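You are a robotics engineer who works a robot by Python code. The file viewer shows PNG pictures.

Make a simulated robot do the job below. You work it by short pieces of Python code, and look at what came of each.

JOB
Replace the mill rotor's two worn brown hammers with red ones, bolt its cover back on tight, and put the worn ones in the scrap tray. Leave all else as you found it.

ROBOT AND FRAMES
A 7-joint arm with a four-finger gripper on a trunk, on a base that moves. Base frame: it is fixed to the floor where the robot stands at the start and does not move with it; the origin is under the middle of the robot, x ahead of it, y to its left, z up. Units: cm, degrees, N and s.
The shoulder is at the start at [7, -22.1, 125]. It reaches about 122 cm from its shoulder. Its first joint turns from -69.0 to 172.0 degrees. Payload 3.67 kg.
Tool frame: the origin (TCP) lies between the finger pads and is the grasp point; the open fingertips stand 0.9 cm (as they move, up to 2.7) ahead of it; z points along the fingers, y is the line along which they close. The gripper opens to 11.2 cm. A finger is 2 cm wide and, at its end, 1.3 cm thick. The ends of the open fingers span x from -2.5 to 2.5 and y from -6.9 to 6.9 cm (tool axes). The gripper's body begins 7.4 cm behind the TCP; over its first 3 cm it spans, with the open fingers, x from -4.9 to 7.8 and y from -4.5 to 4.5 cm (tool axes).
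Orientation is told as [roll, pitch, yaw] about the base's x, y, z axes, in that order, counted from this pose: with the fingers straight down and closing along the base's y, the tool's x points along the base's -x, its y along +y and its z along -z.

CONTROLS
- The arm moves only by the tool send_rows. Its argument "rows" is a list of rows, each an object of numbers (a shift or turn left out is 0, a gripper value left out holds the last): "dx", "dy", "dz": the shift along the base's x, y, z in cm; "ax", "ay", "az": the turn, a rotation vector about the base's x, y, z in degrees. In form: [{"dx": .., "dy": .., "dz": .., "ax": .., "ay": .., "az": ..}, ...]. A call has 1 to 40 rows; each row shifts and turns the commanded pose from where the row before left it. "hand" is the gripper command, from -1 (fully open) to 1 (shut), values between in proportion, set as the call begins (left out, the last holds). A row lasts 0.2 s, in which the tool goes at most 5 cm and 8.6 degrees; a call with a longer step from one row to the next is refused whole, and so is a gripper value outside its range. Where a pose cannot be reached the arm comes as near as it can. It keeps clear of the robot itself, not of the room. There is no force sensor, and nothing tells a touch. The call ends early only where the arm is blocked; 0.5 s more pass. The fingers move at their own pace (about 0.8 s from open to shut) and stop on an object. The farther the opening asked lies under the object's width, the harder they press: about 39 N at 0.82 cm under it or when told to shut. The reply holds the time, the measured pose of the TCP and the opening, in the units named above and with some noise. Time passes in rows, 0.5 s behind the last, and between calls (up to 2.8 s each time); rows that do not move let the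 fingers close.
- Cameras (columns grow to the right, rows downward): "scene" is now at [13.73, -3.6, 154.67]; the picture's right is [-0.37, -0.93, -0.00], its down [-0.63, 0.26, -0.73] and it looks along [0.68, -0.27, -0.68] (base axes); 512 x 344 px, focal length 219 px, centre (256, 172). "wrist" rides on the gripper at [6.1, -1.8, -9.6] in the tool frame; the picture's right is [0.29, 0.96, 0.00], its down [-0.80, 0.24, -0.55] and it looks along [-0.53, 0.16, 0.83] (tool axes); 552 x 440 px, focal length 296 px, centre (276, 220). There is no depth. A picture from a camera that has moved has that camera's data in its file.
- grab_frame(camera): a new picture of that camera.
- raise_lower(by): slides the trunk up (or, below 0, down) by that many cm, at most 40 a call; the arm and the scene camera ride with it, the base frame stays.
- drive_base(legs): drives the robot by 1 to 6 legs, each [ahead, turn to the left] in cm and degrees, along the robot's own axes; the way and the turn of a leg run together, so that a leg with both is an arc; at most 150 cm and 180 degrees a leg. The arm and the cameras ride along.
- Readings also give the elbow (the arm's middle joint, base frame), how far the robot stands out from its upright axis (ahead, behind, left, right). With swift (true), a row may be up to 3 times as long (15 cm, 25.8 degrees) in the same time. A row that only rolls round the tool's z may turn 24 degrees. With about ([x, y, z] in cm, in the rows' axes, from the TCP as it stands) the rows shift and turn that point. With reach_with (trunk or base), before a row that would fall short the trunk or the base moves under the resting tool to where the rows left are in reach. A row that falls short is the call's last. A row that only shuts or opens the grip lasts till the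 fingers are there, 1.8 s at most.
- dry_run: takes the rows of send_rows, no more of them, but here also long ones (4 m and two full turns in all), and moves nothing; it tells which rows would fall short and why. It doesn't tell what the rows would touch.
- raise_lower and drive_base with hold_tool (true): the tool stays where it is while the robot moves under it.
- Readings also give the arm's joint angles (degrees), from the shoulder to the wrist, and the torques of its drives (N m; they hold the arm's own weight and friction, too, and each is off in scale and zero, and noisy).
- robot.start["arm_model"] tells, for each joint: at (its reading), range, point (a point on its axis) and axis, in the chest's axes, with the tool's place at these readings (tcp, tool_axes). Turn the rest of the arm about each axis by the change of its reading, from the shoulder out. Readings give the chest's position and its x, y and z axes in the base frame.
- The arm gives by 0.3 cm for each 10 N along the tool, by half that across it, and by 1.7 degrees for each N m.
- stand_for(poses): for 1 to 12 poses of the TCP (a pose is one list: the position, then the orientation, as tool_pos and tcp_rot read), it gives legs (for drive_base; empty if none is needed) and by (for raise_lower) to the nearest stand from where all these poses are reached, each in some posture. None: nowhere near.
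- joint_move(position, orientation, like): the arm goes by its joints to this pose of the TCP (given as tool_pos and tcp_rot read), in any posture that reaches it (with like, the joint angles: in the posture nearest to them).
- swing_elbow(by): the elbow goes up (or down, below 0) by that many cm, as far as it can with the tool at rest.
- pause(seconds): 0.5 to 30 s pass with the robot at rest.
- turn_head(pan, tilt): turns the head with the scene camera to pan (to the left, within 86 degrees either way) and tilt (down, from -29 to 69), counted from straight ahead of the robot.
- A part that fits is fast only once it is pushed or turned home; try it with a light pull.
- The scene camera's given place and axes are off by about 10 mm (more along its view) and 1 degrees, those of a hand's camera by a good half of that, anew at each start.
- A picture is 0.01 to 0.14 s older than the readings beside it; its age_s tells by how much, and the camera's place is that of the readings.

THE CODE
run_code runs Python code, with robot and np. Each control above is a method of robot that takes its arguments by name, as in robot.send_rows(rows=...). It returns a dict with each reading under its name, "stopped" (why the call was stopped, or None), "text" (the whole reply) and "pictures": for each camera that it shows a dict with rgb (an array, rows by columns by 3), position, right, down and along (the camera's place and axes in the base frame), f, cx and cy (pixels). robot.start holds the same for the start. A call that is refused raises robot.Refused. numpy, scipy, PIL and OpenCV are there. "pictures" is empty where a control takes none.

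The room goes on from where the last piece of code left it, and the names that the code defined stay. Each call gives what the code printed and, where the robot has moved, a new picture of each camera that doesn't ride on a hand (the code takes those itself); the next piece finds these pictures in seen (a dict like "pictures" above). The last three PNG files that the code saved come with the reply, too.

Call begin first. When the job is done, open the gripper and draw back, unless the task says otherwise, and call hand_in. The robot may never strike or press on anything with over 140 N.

Request:
begin()

```text
The code runs in /workdir/runs/start0.
clock: 0.0
tool_pos: [38.96, -67.01, 104.07]
tcp_rot: [0.0, -0.1, -0.1]
grip_width: 11.21
joint angles: [150.9, 18.1, -53.8, 122.0, 28.1, -29.6, -79.6]
joint torques: [24.09, -24.49, -4.89, -10.1, 0.26, 0.28, -0.18]
elbow: [32.6, -41.17, 166.46]
trunk travel left (down, up): [-69.8, 14.2]
robot x, y, heading: [-0.16, 0.06, -0.1]
stands out: [44.3, 28.0, 30.0, 74.8]
chest position: [-0.02, -0.15, 125.03]
chest axes: [[1.0, 0.0, -0.0001], [0.0, 1.0, 0.0006], [0.0001, -0.0006, 1.0]]
head pan, tilt: [-22.0, 43.1]
at 0 s; pictures: scene
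```

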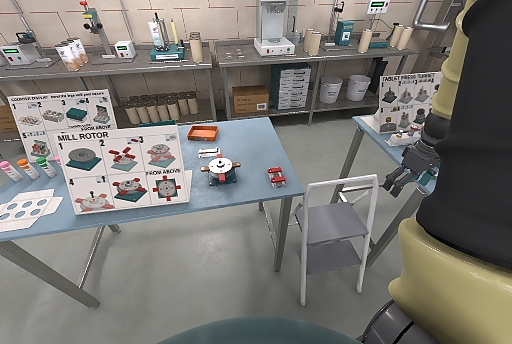

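```python
from PIL import Image
import cv2
s=robot.start
print({k:v for k,v in s.items() if k not in('pictures','text')})
p=s['pictures']['scene']
print({k:v for k,v in p.items() if k!='rgb'})
im=Image.fromarray(p['rgb']).crop((30,100,310,240)).resize((1400,700),Image.LANCZOS); im.save('a.png')
w=robot.grab_frame(camera='wrist')
print(w.keys())
Image.fromarray(w['pictures']['wrist']['rgb']).save('b.png')
```

```text
{'stopped': None, 'clock': 0.0, 'tool_pos': [38.96, -67.01, 104.07], 'tcp_rot': [0.0, -0.1, -0.1], 'grip_width': 11.21, 'joint angles': [150.9, 18.1, -53.8, 122.0, 28.1, -29.6, -79.6], 'joint torques': [24.09, -24.49, -4.89, -10.1, 0.26, 0.28, -0.18], 'elbow': [32.6, -41.17, 166.46], 'trunk travel left (down, up)': [-69.8, 14.2], 'robot x, y, heading': [-0.16, 0.06, -0.1], 'stands out': [44.3, 28.0, 30.0, 74.8], 'chest position': [-0.02, -0.15, 125.03], 'chest axes': [[1.0, 0.0, -0.0001], [0.0, 1.0, 0.0006], [0.0001, -0.0006, 1.0]], 'head pan, tilt': [-22.0, 43.1], 'arm_model': {'at': [150.88, 18.07, -53.81, 121.97, 28.06, -29.64, -79.57], 'range': [[-66.0, 170.0], [-23.0, 147.0], [-147.0, 147.0], [2.0, 144.0], [-164.0, 164.0], [-115.0, 115.0], [-172.0, 172.0]], 'point': [[6.98, -13.55, 0.02], [6.98, -22.08, 0.02], [14.2, -26.91, 12.98], [32.48, -40.99, 41.37], [36.05, -50.92, 29.62], [38.96, -66.82, 1.27], [38.96, -66.82, -4.23]], 'axis': [[0.0, -1.0, 0.0006], [0.8736, -0.0003, -0.4866], [0.4626, -0.3097, 0.8307], [0.7942, 0.5612, -0.233], [0.0893, -0.4871, -0.8688], [-0.9836, -0.1805, 0.0001], [0.0, -0.0007, -1.0]], 'slides': [False, False, False, False, False, False, False], 'tcp': [38.96, -66.83, -20.88], 'tool_axes': [[-1.0, 0.0006, 0.0], [0.0006, 1.0, -0.0007], [0.0, -0.0007, -1.0]]}}
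{'position': array([ 13.73,  -3.6 , 154.67]), 'right': array([-3.744e-01, -9.273e-01, -5.000e-04]), 'down': array([-0.6334,  0.2561, -0.7302]), 'along': array([ 0.6772, -0.2731, -0.6832]), 'f': 218.7, 'cx': 256.0, 'cy': 172.0, 'age_s': 0.044}
dict_keys(['stopped', 'text', 'taken', 'pictures'])
at 0 s; pictures: a.png, b.png
```

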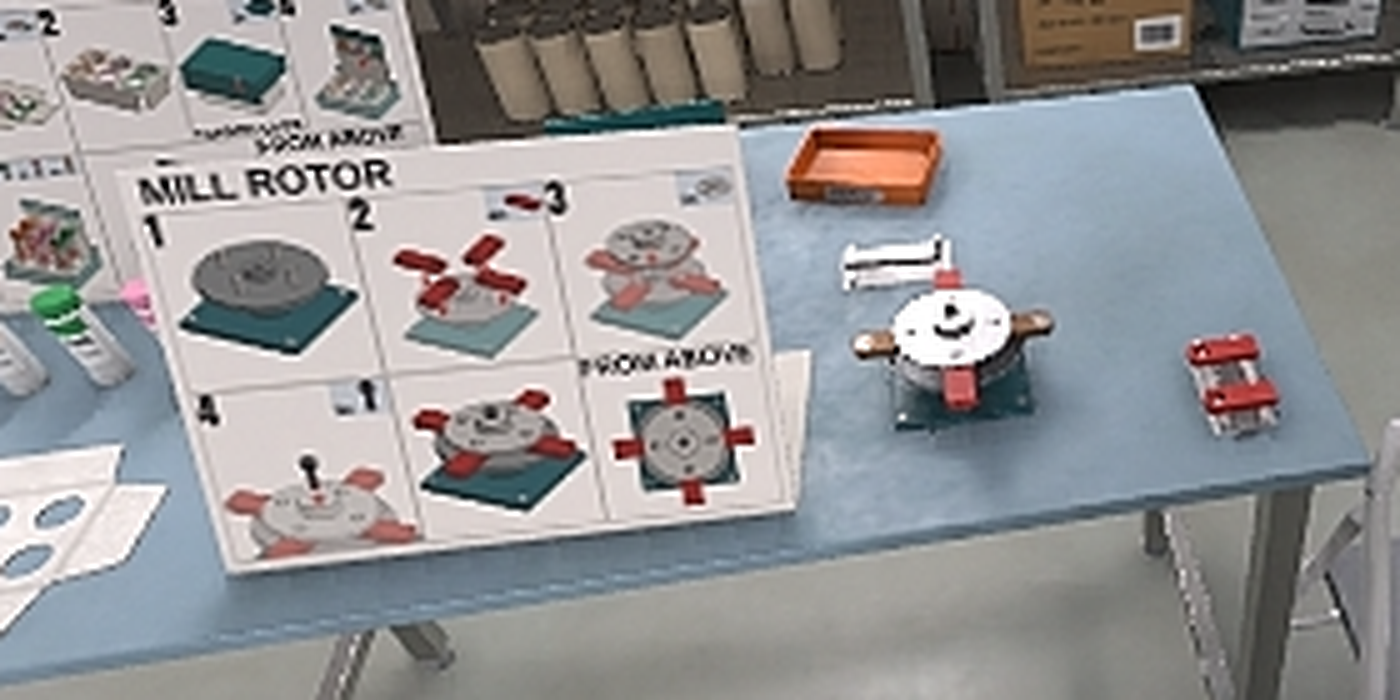

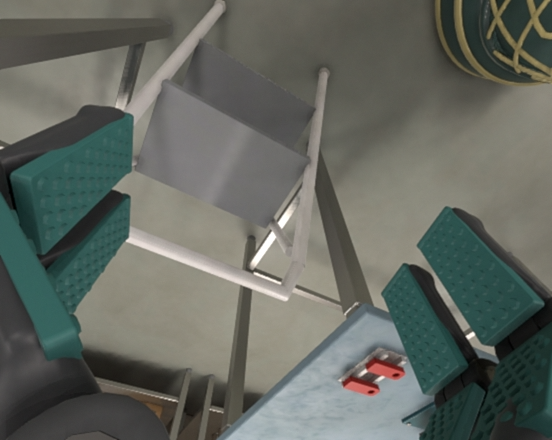

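```python
from scipy.spatial.transform import Rotation as Rot
def ray(p,u,v):
    d=np.array(p['along'])+np.array(p['right'])*(u-p['cx'])/p['f']+np.array(p['down'])*(v-p['cy'])/p['f']
    return np.array(p['position'],float),d/np.linalg.norm(d)
def onz(p,u,v,z):
    o,d=ray(p,u,v); return o+d*(z-o[2])/d[2]
def tri(obs):
    A=np.zeros((3,3));b=np.zeros(3)
    for p,u,v in obs:
        o,d=ray(p,u,v);M=np.eye(3)-np.outer(d,d);A+=M;b+=M@o
    x=np.linalg.solve(A,b)
    res=[np.linalg.norm(np.cross(x-ray(p,u,v)[0],ray(p,u,v)[1])) for p,u,v in obs]
    return x,np.round(res,2)
def proj(p,X):
    d=np.array(X,float)-np.array(p['position'])
    z=d@p['along']
    return np.array([p['cx']+p['f']*(d@p['right'])/z,p['cy']+p['f']*(d@p['down'])/z])
S0=s['pictures']['scene'];W0=w['pictures']['wrist']
print({k:v for k,v in W0.items() if k!='rgb'})
x,r=tri([(S0,278,179),(W0,384,371)]);print(x,r)
x,r=tri([(S0,303.5,193),(W0,366,305)]);print(x,r)
for n,(u,v) in dict(rotor=(221,172),tray=(203,134),holder=(209,153),corner=(303.5,193),far=(268,117),signR=(189,202),signL=(76,214),edge=(0,236)).items():
    print(n,onz(S0,u,v,x[2]))
```

```text
{'position': array([ 32.89, -68.66, 113.44]), 'right': array([-2.887e-01,  9.575e-01,  3.000e-04]), 'down': array([0.7975, 0.2402, 0.5535]), 'along': array([ 0.5299,  0.16  , -0.8329]), 'f': 296.4, 'cx': 276.0, 'cy': 220.0, 'age_s': 0.034}
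[ 73.24314178 -38.02600892  86.72274233] [0.03 0.03]
[ 63.29841263 -45.58719162  83.7829512 ] [0.64 0.64]
rotor [ 90.22036691 -16.53986282  83.7829512 ]
tray [125.62786004 -15.43679648  83.7829512 ]
holder [106.69965901 -14.58979218  83.7829512 ]
corner [ 64.07221577 -45.93061045  83.7829512 ]
far [129.50469788 -58.70804133  83.7829512 ]
signR [77.53949045  0.57369392 83.7829512 ]
signL [88.12158034 42.84952805 83.7829512 ]
edge [87.29014938 66.57521164 83.7829512 ]
at 0 s; pictures: none, as the robot has not moved
```

```python
for n,(u,v) in dict(l1=(303,305),l2=(359,291),tleg=(277,271),tleg2=(95,306)).items():
    print(n,onz(S0,u,v,0))
print(tri([(S0,308,185),(W0,288,293)]))
print(robot.stand_for(poses=[[90,-16,92,0,0,0],[125,-15,92,0,0,0],[73,-38,88,0,0,0]]))
print(robot.dry_run(rows=[dict(dz=12),dict(dx=35,dy=45)])['text'])
```

```text
l1 [ 42.75283299 -47.04128661   0.        ]
l2 [ 36.08744198 -85.24239083   0.        ]
tleg [ 67.81845188 -41.16342704   0.        ]
tleg2 [91.01204422 73.91937846  0.        ]
(array([ 72.26089538, -54.80093827,  76.13791631]), array([0.78, 0.78]))
{'stopped': None, 'text': 'legs: [[0.0, 11.3], [38.24, 0.0], [0.0, -11.3]]\nby: 0.0', 'legs': [[0.0, 11.3], [38.24, 0.0], [0.0, -11.3]], 'by': 0.0, 'pictures': {}}
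every row is in reach
at 0 s; pictures: scene
```

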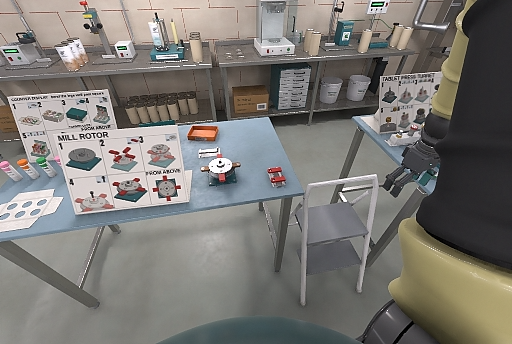

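```python
def R_of(rpy):
    # tool axes as columns
    B=np.diag([-1.,1,-1])
    return Rot.from_euler('xyz',rpy,degrees=True).as_matrix()@B
ST={}
def upd(r):
    ST['r']=r; ST['pos']=np.array(r['tool_pos'],float); ST['rpy']=np.array(r['tcp_rot'],float); ST['w']=r['grip_width']
    return r
def show(r=None):
    r=r or ST['r']
    print('t',r['clock'],'pos',r['tool_pos'],'rot',r['tcp_rot'],'w',r['grip_width'],'stop',r['stopped'],'\n  q',r['joint angles'],'tq',r['joint torques'])
r=upd(robot.send_rows(rows=[dict(dz=4)]*3+[dict(dx=1,dy=4)]*8));print(r['text'])
r=upd(robot.drive_base(legs=[[0,11],[35,0],[0,-11]]));print(r['text'])
```

```text
clock: 2.7
tool_pos: [47.21, -34.74, 116.05]
tcp_rot: [-0.3, 0.2, -0.1]
grip_width: 11.21
joint angles: [163.9, -14.9, -27.5, 136.4, 31.9, -40.1, -49.3]
joint torques: [22.5, -0.11, -6.35, -12.11, 0.25, 0.26, -0.21]
elbow: [24.22, -10.16, 173.27]
joints allow a turn about the tool's z of: [0.0, -140.0]
trunk travel left (down, up): [-69.8, 14.2]
robot x, y, heading: [-0.16, 0.06, -0.1]
stands out: [54.2, 28.0, 30.0, 42.5]
chest position: [-0.07, -0.09, 125.04]
chest axes: [[1.0, -0.0001, -0.0001], [0.0001, 1.0, -0.0001], [0.0001, 0.0001, 1.0]]
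head pan, tilt: [-22.0, 43.1]
clock: 6.5
tool_pos: [81.97, -27.67, 116.08]
tcp_rot: [0.0, 0.1, 0.3]
grip_width: 11.21
joint angles: [164.1, -14.5, -27.5, 136.3, 31.9, -40.2, -49.4]
joint torques: [23.39, -0.63, -6.34, -11.24, 0.09, 0.17, -0.21]
elbow: [58.66, -3.93, 173.1]
trunk travel left (down, up): [-69.8, 14.2]
robot x, y, heading: [34.39, 6.74, 0.3]
stands out: [54.2, 28.0, 30.0, 42.6]
chest position: [34.5, 6.83, 125.04]
chest axes: [[1.0, 0.0062, -0.0009], [-0.0062, 1.0, -0.0002], [0.0009, 0.0002, 1.0]]
head pan, tilt: [-22.0, 43.1]
at 7 s; pictures: scene
```

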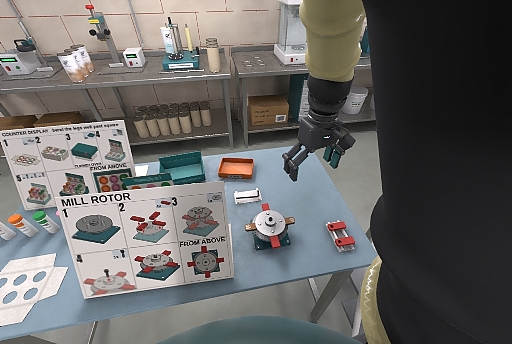

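```python
def crop(p,box,k,name):
    Image.fromarray(p['rgb']).crop(box).resize((int((box[2]-box[0])*k),int((box[3]-box[1])*k)),Image.BICUBIC).save(name)
def wr(name=None,k=2):
    p=robot.grab_frame(camera='wrist')['pictures']['wrist']
    p['tcp']=ST['pos'].copy();p['rpy']=ST['rpy'].copy()
    if name: crop(p,(0,0,552,440),k,name)
    return p
S1=seen['scene']
crop(S1,(50,175,245,305),7,'a.png')
crop(S1,(210,145,380,265),8,'c.png')
W1=wr('b.png')
```

```text
at 7 s; pictures: a.png, c.png, b.png
```

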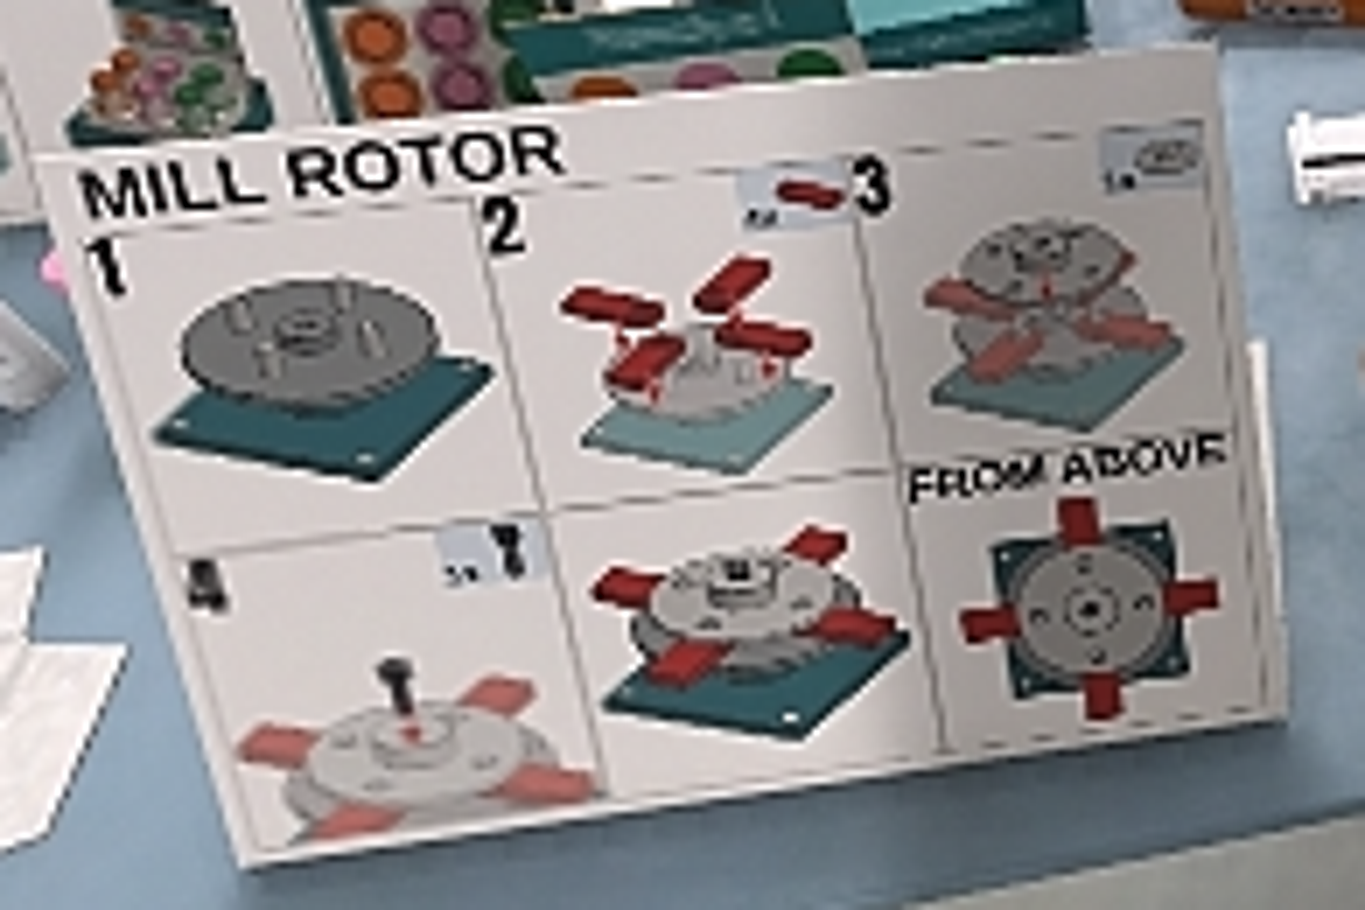

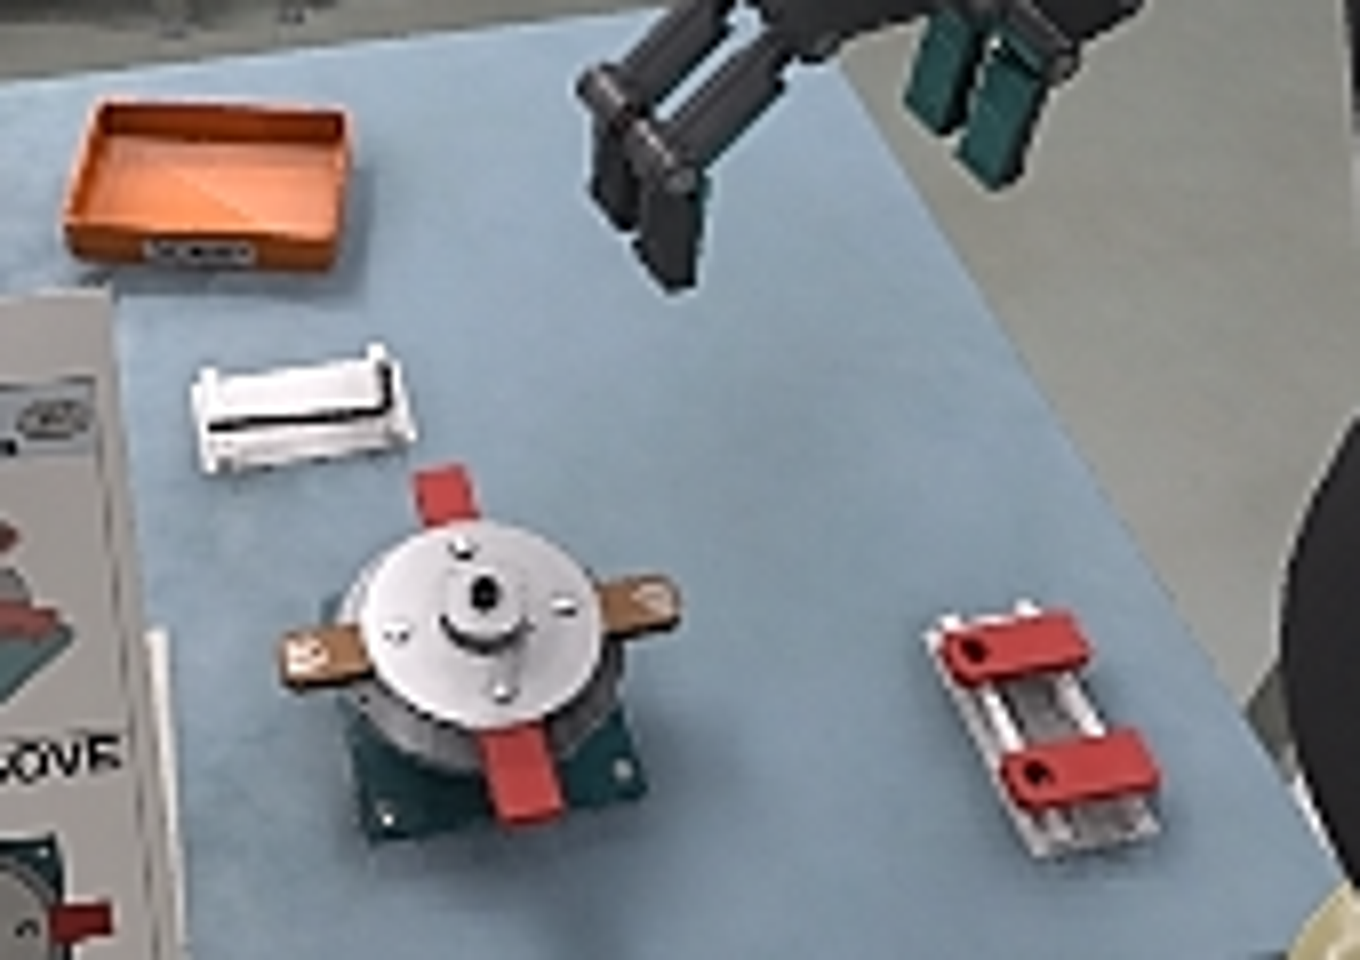

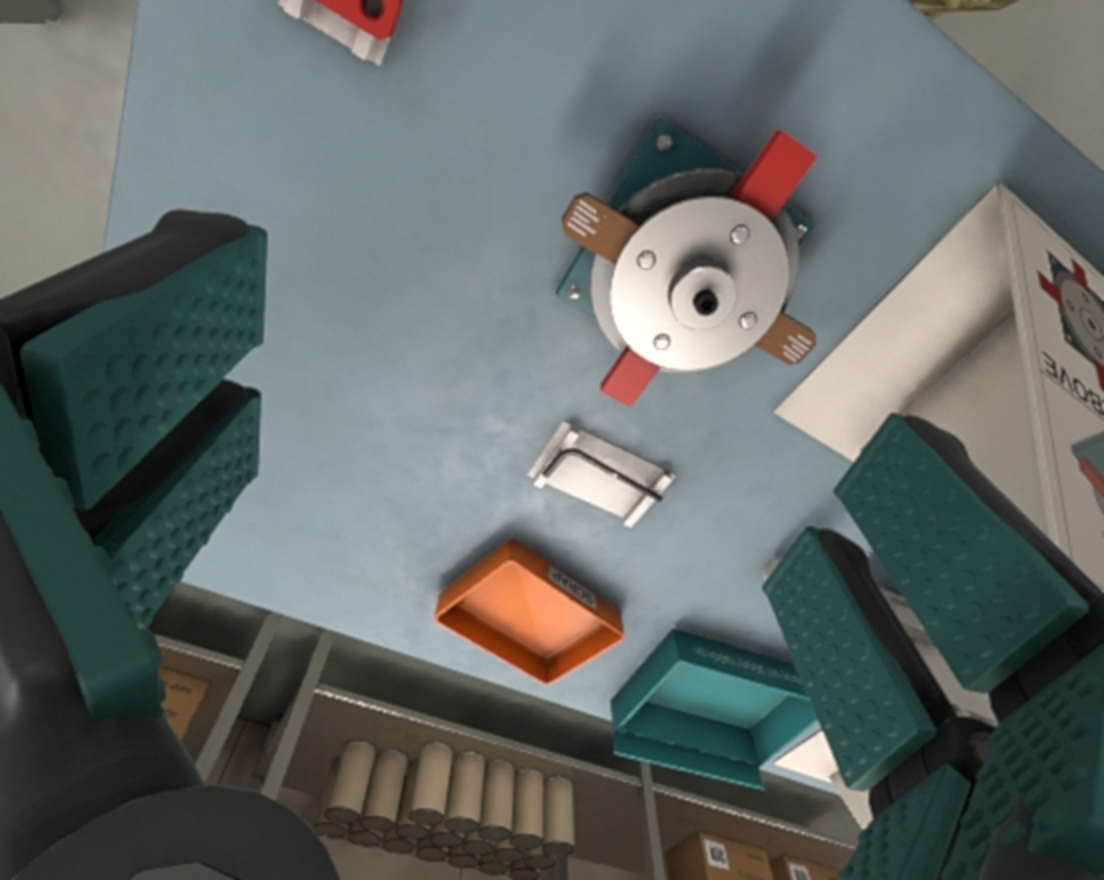

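```python
def sc(x,y): return (210+x/8-0.5,145+y/8-0.5)
def wc(x,y): return (x/2-0.5,y/2-0.5)
for n,a,b in [('bolt',sc(484,593),wc(706,301)),('pinR',sc(565,605),wc(646,259)),('pinN',sc(503,690),wc(739,234)),('pinL',sc(397,632),wc(748,320)),('pinF',sc(461,547),wc(662,342)),('screwNR',sc(624,770),wc(664,142)),('screwNL',sc(386,815),wc(802,230)),('keyend',sc(208,428),wc(660,498)),('keyshort',sc(382,362),wc(545,474)),('signbase',sc(162,628),wc(777,412)),('traycorner',sc(333,243),wc(512,541))]:
    print(n,tri([(S1,*a),(W1,*b)]))
print(tri([(S1,224,181),(S0,177,124)]),tri([(S1,233,277),(S0,189,202)]))
def rows_to(p0,R0,p1,R1,v=4.0,wv=7.5,nmin=1):
    dp=np.array(p1,float)-p0
    rv=Rot.from_matrix(R1@R0.T).as_rotvec(degrees=True)
    n=int(max(nmin,np.ceil(np.linalg.norm(dp)/v),np.ceil(np.linalg.norm(rv)/wv)))
    return [dict(dx=dp[0]/n,dy=dp[1]/n,dz=dp[2]/n,ax=rv[0]/n,ay=rv[1]/n,az=rv[2]/n) for _ in range(n)]
def fl(rows): return [{k:float(x) for k,x in r.items()} for r in rows]
def goto(p=None,rpy=None,R=None,v=4.0,wv=7.5,hand=None,pr=True,settle=1):
    p0=ST['pos'];R0=R_of(ST['rpy'])
    if R is None: R=R0 if rpy is None else R_of(rpy)
    if p is None: p=p0
    rows=fl(rows_to(p0,R0,p,R,v,wv))+[dict(dx=0)]*settle
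    while rows:
        kw={} if hand is None else dict(hand=hand)
        r=upd(robot.send_rows(rows=rows[:40],**kw)); rows=rows[40:]
        if r['stopped']: break
    if pr or r['stopped']: show(r)
    return r
```

```text
bolt (array([ 85.54845146, -17.06150658,  93.05383904]), array([0.86, 0.86]))
pinR (array([ 84.81471566, -20.7354557 ,  91.2174869 ]), array([0.94, 0.94]))
pinN (array([ 81.84602241, -16.39778277,  91.63202294]), array([0.9, 0.9]))
pinL (array([ 86.35903726, -13.41105889,  91.13865988]), array([0.79, 0.79]))
pinF (array([ 89.46767732, -17.78808165,  90.85497978]), array([0.87, 0.87]))
screwNR (array([ 79.11646761, -21.19266938,  86.82553314]), array([0.96, 0.96]))
screwNL (array([ 81.10425751, -10.88400088,  86.61981281]), array([0.78, 0.78]))
keyend (array([105.28819858, -10.41387505,  84.88756248]), array([0.61, 0.61]))
keyshort (array([106.48768452, -20.68879468,  84.24126465]), array([0.84, 0.84]))
signbase (array([94.38840933, -4.84037538, 84.98206438]), array([0.71, 0.71]))
traycorner (array([115.66531917, -21.37324286,  84.11760021]), array([1.22, 1.22]))
(array([ 88.90578007,  -3.41663287, 113.50130842]), array([0.29, 0.29])) (array([75.6490995 ,  0.23512717, 85.96235373]), array([0.22, 0.22]))
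at 7 s; pictures: none, as the robot has not moved
```

```python
r=goto([84,-20,106],[0,0,0]);print(r['text'])
V=[wr('a.png')]
for a in (60,120,170,-60,-120,-170):
    print(a,robot.dry_run(rows=[dict(az=a)])['text'])
```

```text
t 8.0 pos [83.97, -20.01, 106.05] rot [0.0, 0.0, 0.3] w 11.21 stop None 
  q [155.6, -13.0, -14.1, 138.1, 42.1, -26.5, -46.8] tq [27.35, 2.45, -5.16, -8.8, 0.23, 0.24, -0.25]
clock: 8.0
tool_pos: [83.97, -20.01, 106.05]
tcp_rot: [0.0, 0.0, 0.3]
grip_width: 11.21
joint angles: [155.6, -13.0, -14.1, 138.1, 42.1, -26.5, -46.8]
joint torques: [27.35, 2.45, -5.16, -8.8, 0.23, 0.24, -0.25]
elbow: [66.01, -4.41, 169.92]
joints allow a turn about the tool's z of: [0.0, -230.0]
trunk travel left (down, up): [-69.8, 14.2]
robot x, y, heading: [34.38, 6.74, 0.3]
stands out: [56.2, 28.0, 30.0, 34.9]
chest position: [34.42, 6.67, 125.08]
chest axes: [[1.0, 0.0071, 0.0001], [-0.0071, 1.0, 0.0003], [-0.0001, -0.0003, 1.0]]
head pan, tilt: [-22.0, 43.1]
60 every row is in reach
120 every row is in reach
170 every row is in reach
-60 every row is in reach
-120 every row is in reach
-170 every row is in reach
at 8 s; pictures: scene, a.png
```

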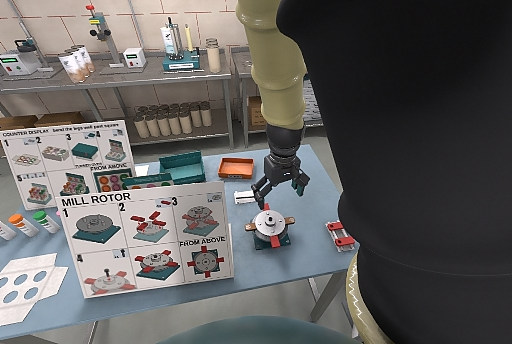

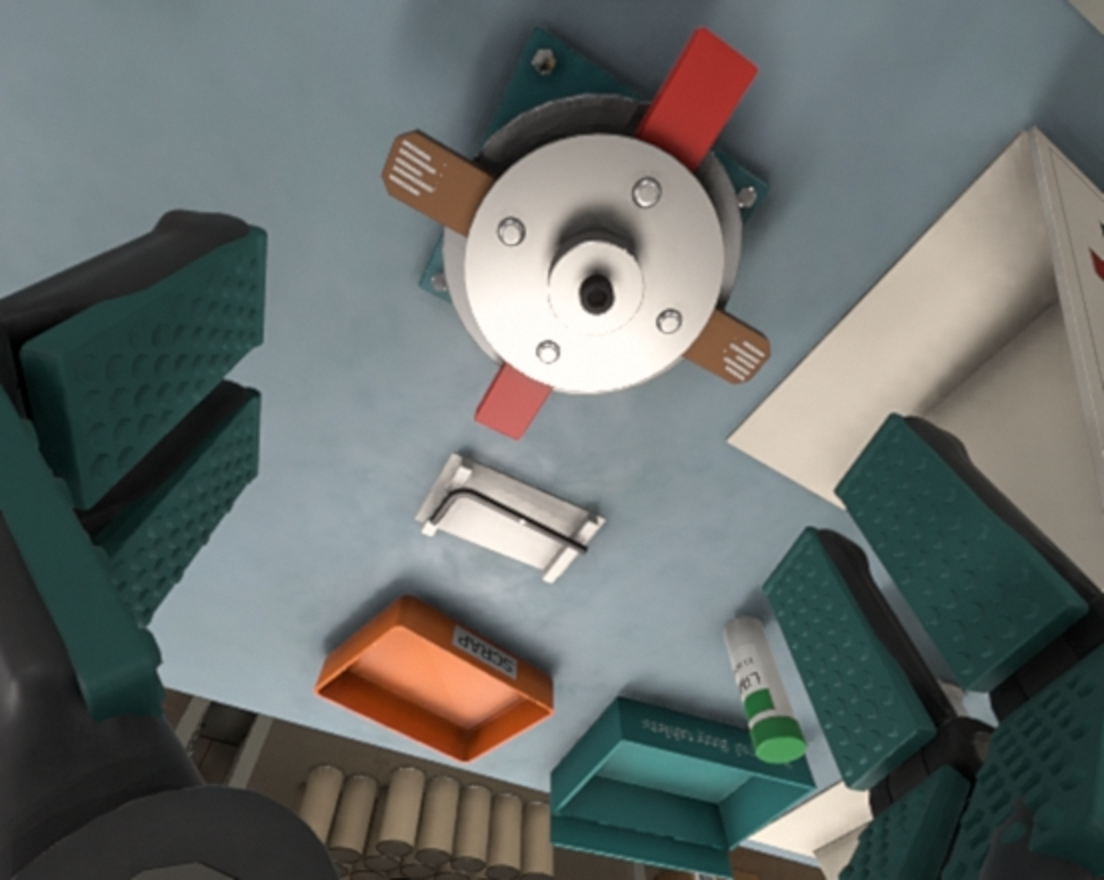

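```python
r=goto([85.5,-18,100],[0,0,0]);V.append(wr('a.png'))
r=goto([85.5,-20,102],[0,0,60]);V.append(wr('b.png'));print(r['text'])
r=goto([85.5,-21,102],[0,0,120]);V.append(wr('c.png'));print(r['text'])
```

```text
t 9.1 pos [85.5, -18.01, 100.13] rot [0.0, 0.1, -0.1] w 11.21 stop None 
  q [148.4, -9.9, -9.5, 136.4, 45.9, -18.7, -46.9] tq [30.15, 0.81, -4.89, -6.96, 0.22, 0.14, -0.17]
t 11.2 pos [85.46, -20.07, 101.86] rot [0.3, -0.1, 60.3] w 11.21 stop None 
  q [151.7, -1.0, -7.9, 136.3, 17.1, -16.7, -82.7] tq [28.86, -3.85, -2.43, -7.02, 0.29, 0.28, -0.09]
clock: 11.2
tool_pos: [85.46, -20.07, 101.86]
tcp_rot: [0.3, -0.1, 60.3]
grip_width: 11.21
joint angles: [151.7, -1.0, -7.9, 136.3, 17.1, -16.7, -82.7]
joint torques: [28.86, -3.85, -2.43, -7.02, 0.29, 0.28, -0.09]
elbow: [69.59, -14.73, 169.15]
joints allow a turn about the tool's z of: [70.0, -170.0]
trunk travel left (down, up): [-69.8, 14.2]
robot x, y, heading: [34.39, 6.74, 0.3]
stands out: [58.7, 28.0, 30.0, 35.7]
chest position: [34.46, 6.65, 125.03]
chest axes: [[1.0, 0.0072, -0.0002], [-0.0072, 1.0, 0.0004], [0.0002, -0.0004, 1.0]]
head pan, tilt: [-22.0, 43.1]
t 13.4 pos [85.67, -20.79, 101.93] rot [-0.1, -0.3, 119.8] w 11.21 stop None 
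  q [152.7, 7.0, -5.1, 136.0, -12.8, -16.6, -115.0] tq [29.12, -6.63, -0.61, -6.93, 0.22, 0.19, -0.14]
clock: 13.4
tool_pos: [85.67, -20.79, 101.93]
tcp_rot: [-0.1, -0.3, 119.8]
grip_width: 11.21
joint angles: [152.7, 7.0, -5.1, 136.0, -12.8, -16.6, -115.0]
joint torques: [29.12, -6.63, -0.61, -6.93, 0.22, 0.19, -0.14]
elbow: [68.85, -22.15, 169.23]
joints allow a turn about the tool's z of: [140.0, -110.0]
trunk travel left (down, up): [-69.8, 14.2]
robot x, y, heading: [34.39, 6.74, 0.3]
stands out: [58.8, 28.0, 30.0, 35.4]
chest position: [34.47, 6.68, 125.06]
chest axes: [[1.0, 0.0072, -0.0003], [-0.0072, 1.0, 0.0001], [0.0003, -0.0001, 1.0]]
head pan, tilt: [-22.0, 43.1]
at 13 s; pictures: scene, a.png, b.png, c.png
```

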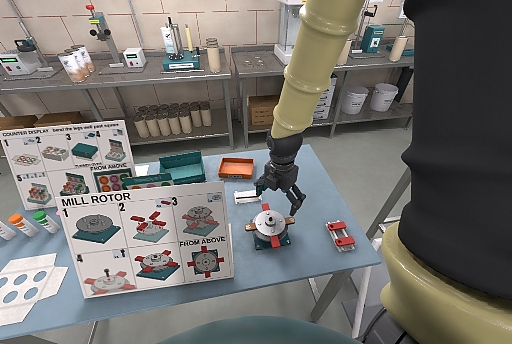

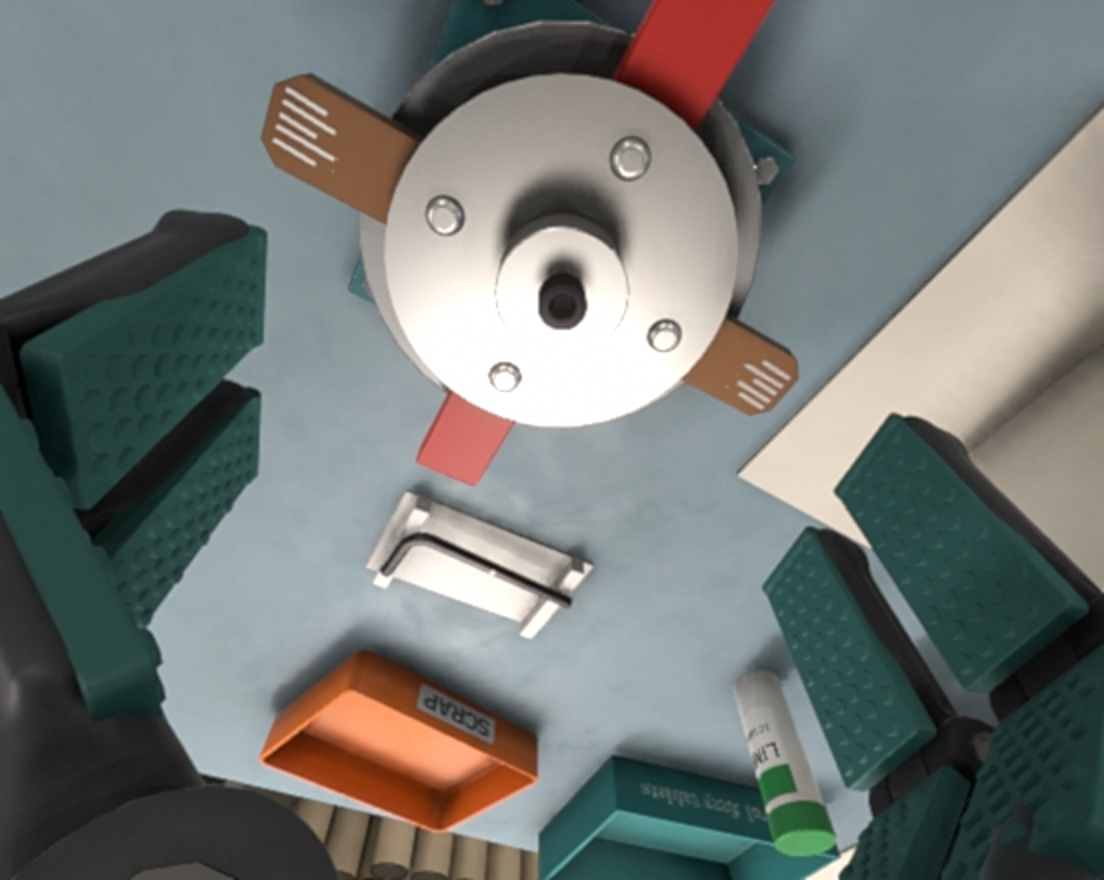

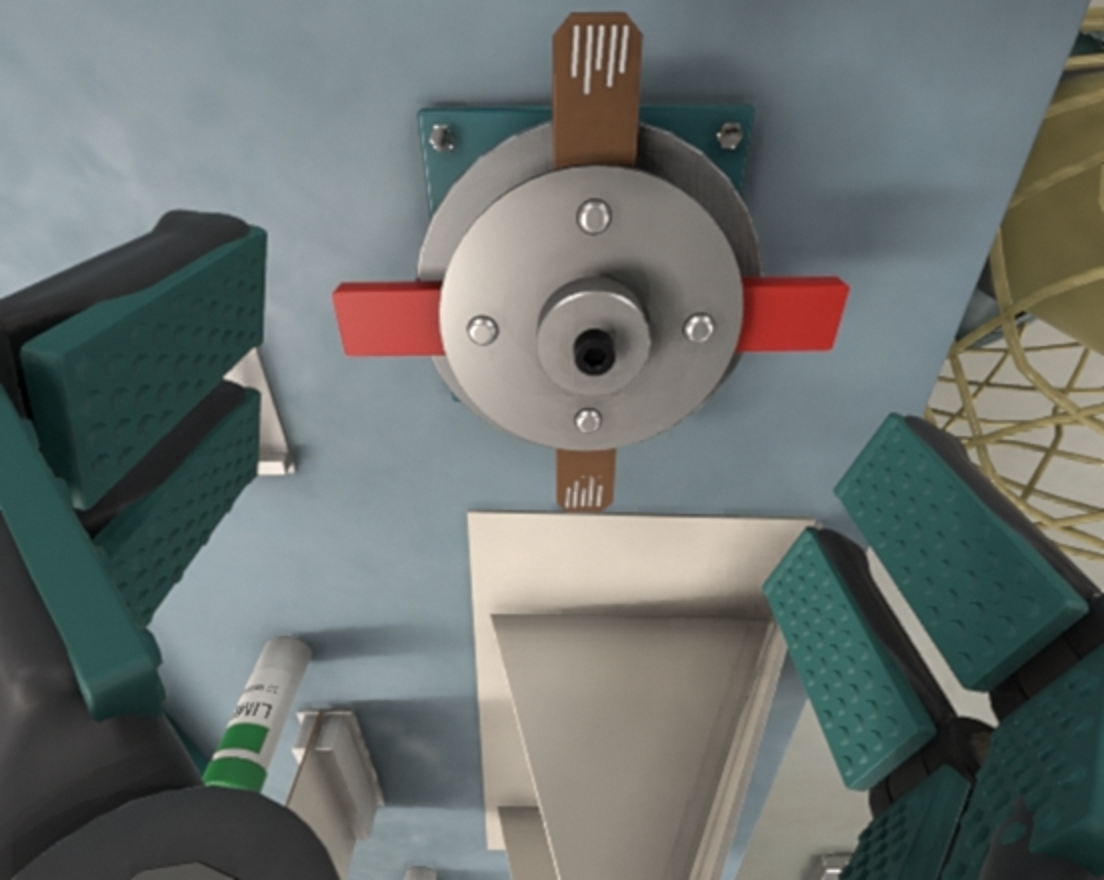

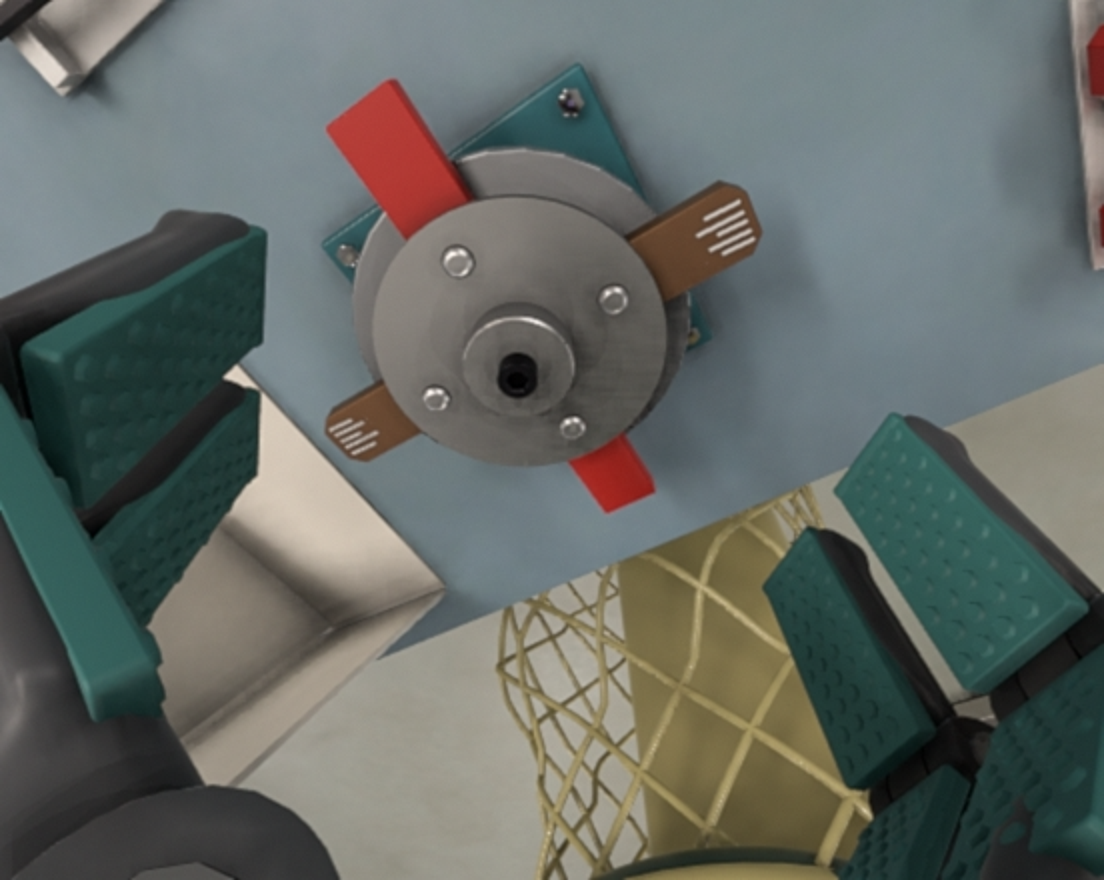

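```python
r=goto([85.5,-20,104],[0,0,0])
r=goto([85.5,-21,103],[0,0,-60]);V.append(wr('a.png'));print(r['text'])
r=goto([86.5,-20,103],[0,25,0]);V.append(wr('b.png'))
r=goto([82,-20,100],[0,-25,10]);V.append(wr('c.png'))
```

```text
t 16.9 pos [85.39, -20.12, 104.06] rot [-0.2, 0.0, -0.6] w 11.21 stop None 
  q [152.5, -12.4, -13.9, 136.4, 43.8, -25.1, -47.0] tq [29.28, 1.3, -5.95, -8.26, 0.26, 0.18, -0.25]
t 19.0 pos [85.48, -20.98, 103.09] rot [-0.1, 0.2, -59.7] w 11.21 stop None 
  q [150.2, -14.0, -16.4, 136.1, 50.3, -26.5, 5.0] tq [30.58, 0.96, -6.52, -7.83, 0.17, 0.19, -0.19]
clock: 19.0
tool_pos: [85.48, -20.98, 103.09]
tcp_rot: [-0.1, 0.2, -59.7]
grip_width: 11.21
joint angles: [150.2, -14.0, -16.4, 136.1, 50.3, -26.5, 5.0]
joint torques: [30.58, 0.96, -6.52, -7.83, 0.17, 0.19, -0.19]
elbow: [70.14, -3.69, 167.26]
joints allow a turn about the tool's z of: [0.0, -290.0]
trunk travel left (down, up): [-69.8, 14.2]
robot x, y, heading: [34.39, 6.74, 0.3]
stands out: [58.7, 28.0, 30.0, 35.2]
chest position: [34.45, 6.66, 125.06]
chest axes: [[1.0, 0.0071, -0.0001], [-0.0071, 1.0, 0.0004], [0.0001, -0.0004, 1.0]]
head pan, tilt: [-22.0, 43.1]
t 21.3 pos [86.44, -19.89, 102.98] rot [0.4, 25.1, 0.2] w 11.21 stop None 
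  q [143.5, -10.5, -13.3, 122.7, 17.0, -49.9, -22.4] tq [35.63, 0.37, -5.52, -7.39, 0.08, -0.31, -0.1]
t 23.0 pos [83.52, -20.13, 100.75] rot [0.9, -11.1, 7.1] w 11.21 stop None 
  q [153.2, 8.4, -6.1, 143.9, 18.9, 2.0, -35.5] tq [26.15, -7.33, 0.11, -5.59, 0.27, 0.38, -0.12]
at 23 s; pictures: scene, a.png, b.png, c.png
```

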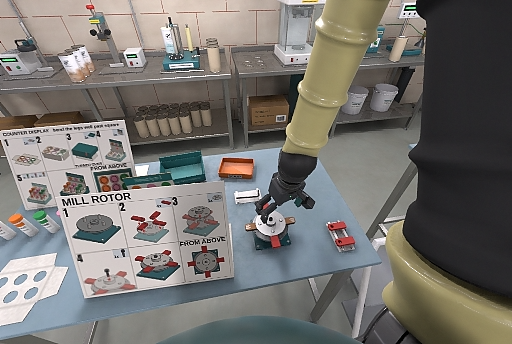

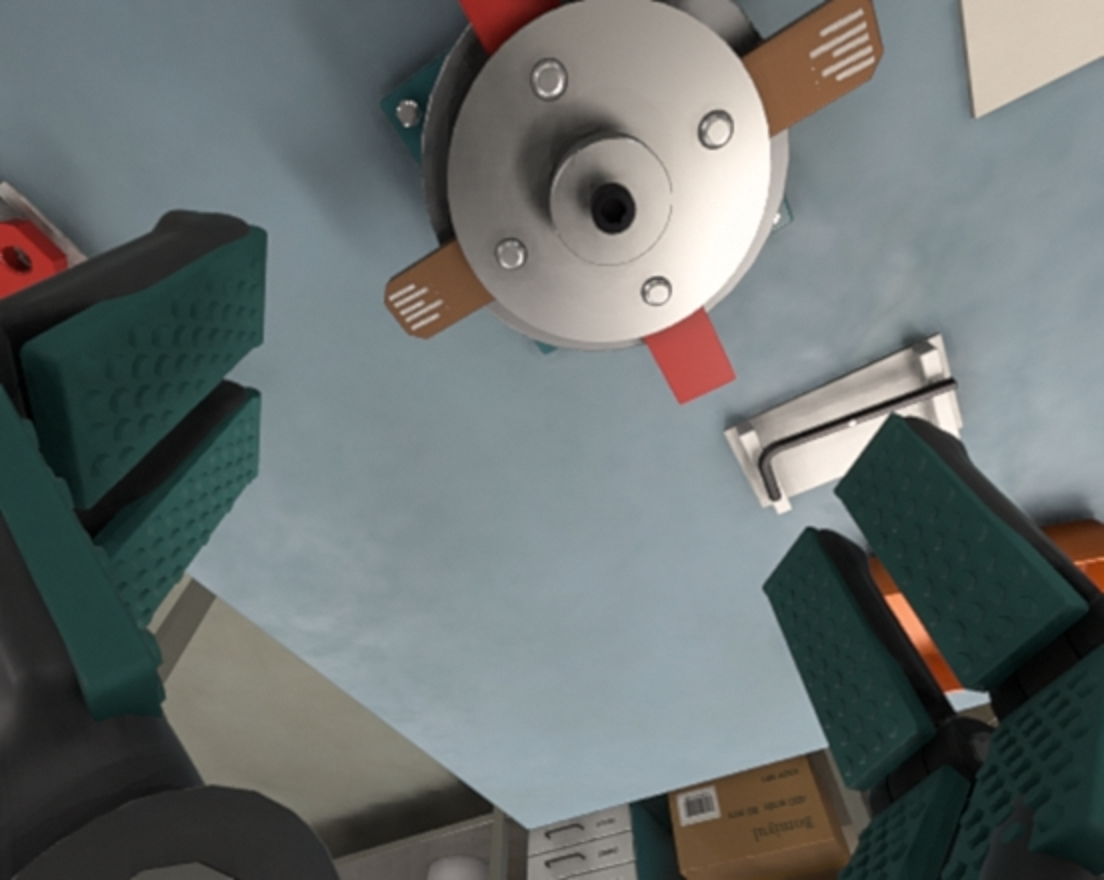

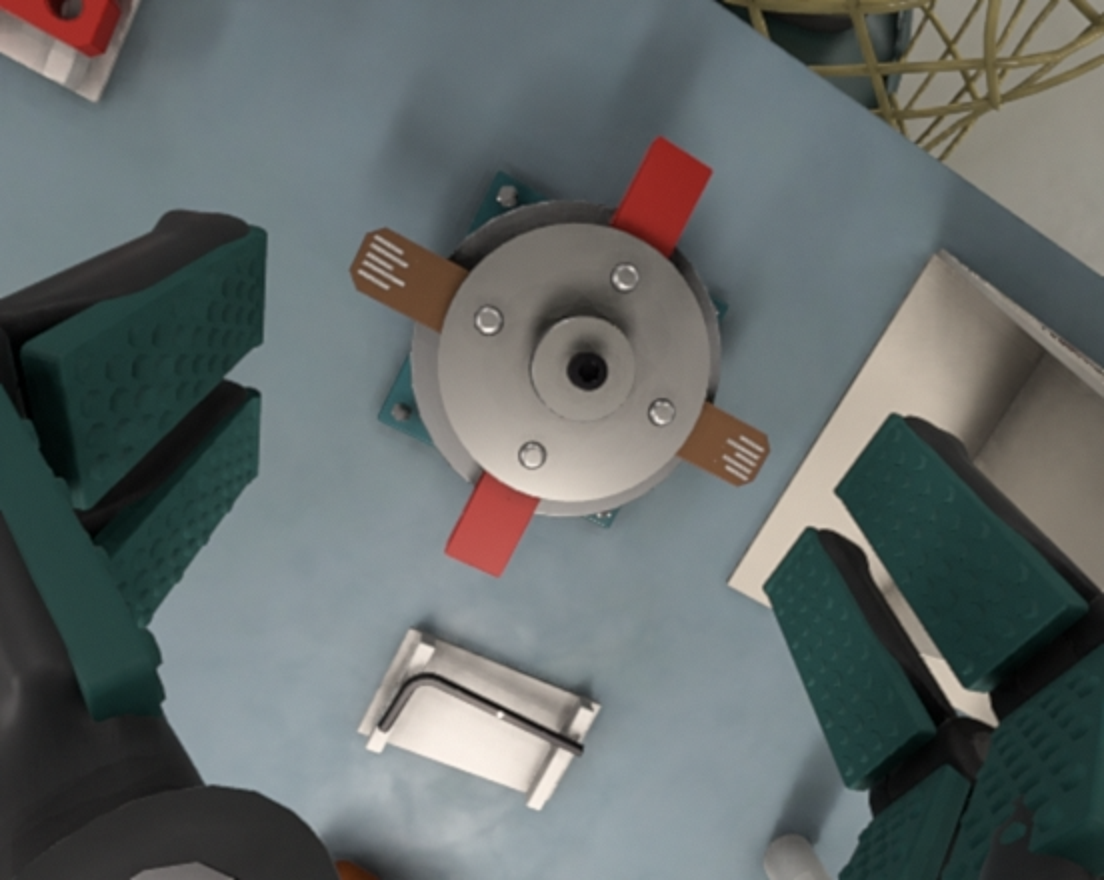

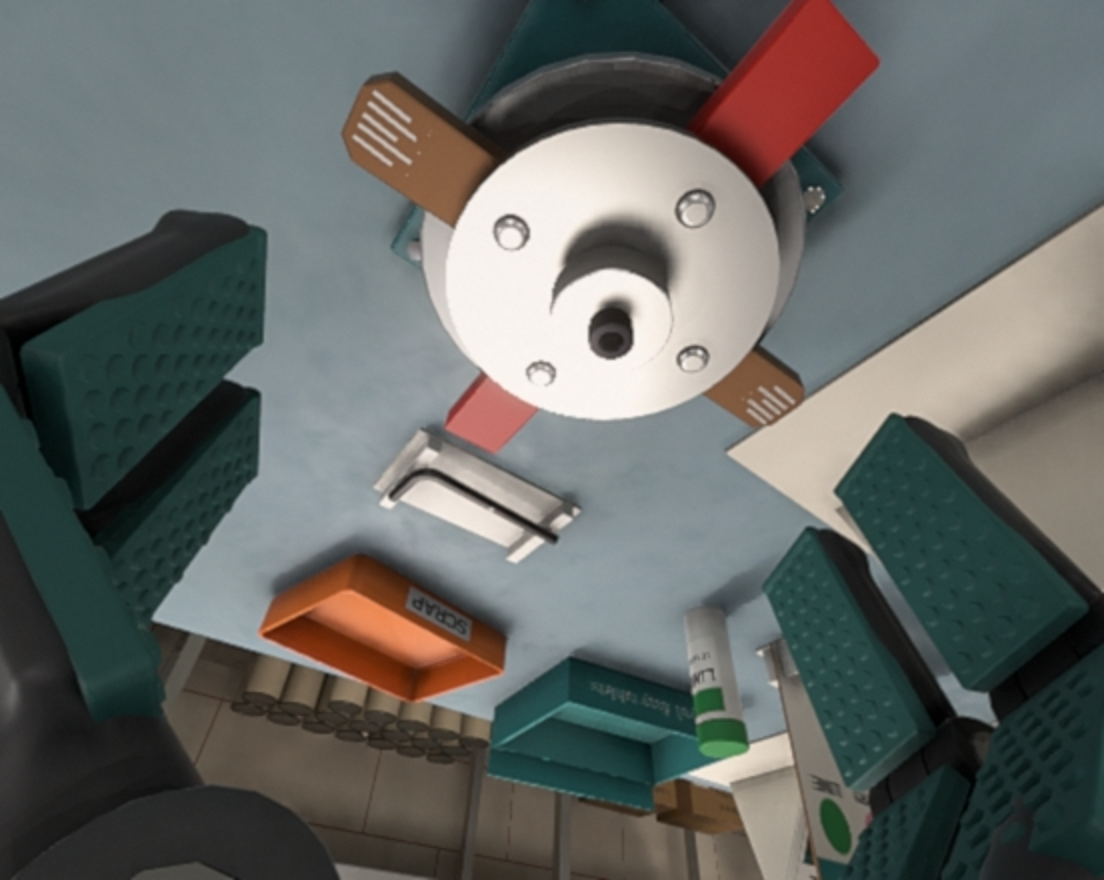

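```python
r=goto([86,-20,106],[0,0,0])
r=upd(robot.drive_base(legs=[[-9,0]],hold_tool=True));print(r['text'])
names=['pR','pN','pL','pF','bolt','rN1','rN2','rF1','rF2','sign','keydot']
obs={0:dict(pR=(511,231),pN=(646,192),pL=(669,321),pF=(548,352),bolt=(596,296),rN2=(758,68),rF1=(474,421),rF2=(518,439),sign=(727,440),keydot=(521,522)),
1:dict(pR=(444,216),pN=(630,159),pL=(664,336),pF=(505,377),bolt=(562,306),rF1=(416,461),rF2=(474,486),sign=(738,473),keydot=(492,572)),
2:dict(pR=(594,217),pN=(699,328),pL=(588,421),pF=(483,331),bolt=(594,356),sign=(468,513)),
3:dict(pR=(613,300),pN=(572,428),pL=(436,399),pF=(457,262),bolt=(517,378)),
4:dict(pR=(510,254),pN=(548,78),pL=(716,129),pF=(656,291),bolt=(613,210),rF1=(681,404),rF2=(735,378),sign=(975,117),keydot=(853,424)),
5:dict(pR=(488,320),pN=(624,277),pL=(661,412),pF=(532,455),bolt=(587,372),rN2=(712,171),rF1=(445,552),rF2=(498,576),sign=(728,583),keydot=(500,715)),
6:dict(pR=(511,233),pN=(695,210),pL=(692,360),pF=(541,375),bolt=(611,340),rN2=(879,62),rF1=(445,429),rF2=(495,453),sign=(727,452),keydot=(491,508))}
from scipy.optimize import least_squares
def camR(p): return np.array([p['right'],p['down'],p['along']]).T
def corr(p,c):
    q=dict(p);Rc=camR(p)
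    u,_,vt=np.linalg.svd(Rc);Rc=u@vt
    q['position']=np.array(p['position'])+Rc@c[:3]
    R2=Rc@Rot.from_rotvec(c[3:6],degrees=True).as_matrix()
    q['right'],q['down'],q['along']=R2.T
    return q
nm=[n for n in names if sum(n in o for o in obs.values())>1]
X0=np.array([tri([(V[i],*wc(*o[n])) for i,o in obs.items() if n in o])[0] for n in nm])
def res(x):
    c=x[:6];X=x[6:].reshape(-1,3);out=[]
    for i,o in obs.items():
        q=corr(V[i],c)
        for n,uv in o.items():
            if n in nm: out+=list(proj(q,X[nm.index(n)])-np.array(wc(*uv)))
    return np.r_[out,c[:3]/0.5*0.5,c[3:]/0.6*0.5]
x0=np.r_[np.zeros(6),X0.ravel()]
print(np.sqrt(np.mean(res(x0)**2)))
so=least_squares(res,x0);print(np.sqrt(np.mean(so.fun**2)),so.x[:6].round(2))
for n,X in zip(nm,so.x[6:].reshape(-1,3)):print(n,X.round(2))
print(so.fun.round(1))
print(np.sqrt(np.diag(np.linalg.inv(so.jac.T@so.jac)))[:12].round(3))
```

```text
t 24.0 pos [86.05, -20.07, 106.1] rot [-0.1, 0.0, 0.1] w 11.21 stop None 
  q [156.0, -6.0, -10.3, 135.5, 24.3, -23.6, -29.2] tq [27.56, -1.57, -3.5, -9.18, 0.23, 0.35, -0.13]
clock: 26.2
tool_pos: [86.1, -20.1, 106.03]
tcp_rot: [-0.2, 0.0, 0.0]
grip_width: 11.21
joint angles: [150.3, -7.2, -10.8, 123.7, 23.2, -29.9, -26.1]
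joint torques: [32.4, -0.21, -4.3, -10.35, 0.31, 0.39, -0.17]
elbow: [61.28, -9.25, 168.31]
trunk travel left (down, up): [-69.8, 14.2]
robot x, y, heading: [25.81, 7.15, 0.3]
stands out: [67.2, 28.0, 30.0, 35.0]
chest position: [25.55, 6.67, 125.05]
chest axes: [[1.0, 0.0049, 0.0005], [-0.0049, 1.0, 0.0002], [-0.0005, -0.0002, 1.0]]
head pan, tilt: [-22.0, 43.1]
1.5061393414066662
0.4763984215557265 [-0.07 -0.76  0.56 -0.92 -0.34  0.53]
pR [ 83.9  -21.63  91.87]
pN [ 81.18 -17.27  91.89]
pL [ 85.54 -14.56  91.92]
pF [ 88.26 -18.9   91.9 ]
bolt [ 84.74 -18.08  93.82]
rN2 [ 76.58 -14.99  91.07]
rF1 [ 92.93 -21.16  91.2 ]
rF2 [ 93.45 -18.9   91.16]
sign [93.47 -6.58 86.07]
keydot [102.   -16.63  87.24]
[-0.6  0.1 -0.3  0.1 -0.3 -0.  -0.2 -0.2 -0.2  0.4 -1.1 -0.2 -0.1 -0.6
 -0.2  0.2 -0.2 -0.3  0.5 -0.3 -0.4 -0.7 -0.1 -0.6  0.1 -0.1 -0.4 -0.1
 -0.5 -0.6 -0.3  0.4 -0.3 -0.3  0.   0.8 -0.2  0.2 -0.4 -0.3 -0.3 -0.1
 -0.3 -0.3 -0.6 -0.3 -0.6 -0.3  0.2 -0.7 -0.6 -0.2 -0.3 -0.6 -0.5 -0.2
 -0.4  0.3 -0.9  0.2 -0.3  0.5 -0.4  1.  -0.6  0.8 -0.2  0.6 -0.4  0.8
 -0.1  0.5  0.2  0.3  0.   0.   0.  -0.1  0.5 -0.2  0.7  0.   0.5 -0.1
  0.4 -0.3  0.4 -0.5 -0.   0.4  0.1  0.2  0.2 -0.1  0.4  0.  -0.5  0.
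  1.1  0.5  1.4  0.2  1.4  0.   1.1 -0.2  1.2 -0.1  0.8  0.1  0.7 -0.3
  0.4 -0.1  0.1 -0.1  0.2  0.1 -0.1 -0.8  0.6 -0.8 -0.3  0.4]
[0.072 0.094 0.133 0.217 0.221 0.263 0.032 0.029 0.109 0.044 0.044 0.11 ]
at 26 s; pictures: scene
```

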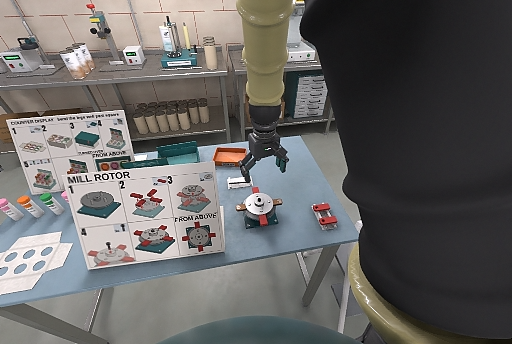

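```python
CAL=so.x[:6].copy()
def C(p): return corr(p,CAL)
r=goto([103,-18,102],[0,0,0])
r=goto([103,-18,94],[0,10,0]);K=[wr('a.png')]
r=goto([102,-22,95],[0,0,75]);K.append(wr('b.png'))
r=goto([100,-19,97],[0,0,150]);K.append(wr('c.png'))
```

```text
t 27.9 pos [103.2, -18.05, 101.98] rot [-0.2, 0.1, 0.0] w 11.21 stop None 
  q [135.2, -8.8, -11.7, 99.1, 22.6, -39.6, -19.8] tq [44.55, 0.32, -5.25, -12.68, 0.25, 0.2, -0.2]
t 29.0 pos [102.88, -18.03, 93.86] rot [0.2, 10.0, 0.0] w 11.21 stop None 
  q [125.5, -8.9, -12.8, 92.4, 21.5, -46.7, -17.9] tq [47.83, -0.36, -6.07, -11.04, 0.14, 0.0, -0.12]
t 31.5 pos [102.05, -21.91, 95.17] rot [-0.2, -0.2, 75.2] w 11.21 stop None 
  q [131.5, 7.5, -0.9, 100.2, -8.0, -31.0, -74.3] tq [44.28, -6.14, 0.6, -11.19, 0.34, 0.26, -0.1]
t 34.2 pos [99.99, -19.09, 97.05] rot [0.3, 0.2, 149.7] w 11.21 stop None 
  q [133.0, 17.5, 11.2, 103.7, -36.6, -35.8, -123.6] tq [42.06, -7.94, 5.72, -10.37, 0.34, 0.18, -0.17]
at 34 s; pictures: scene, a.png, b.png, c.png
```

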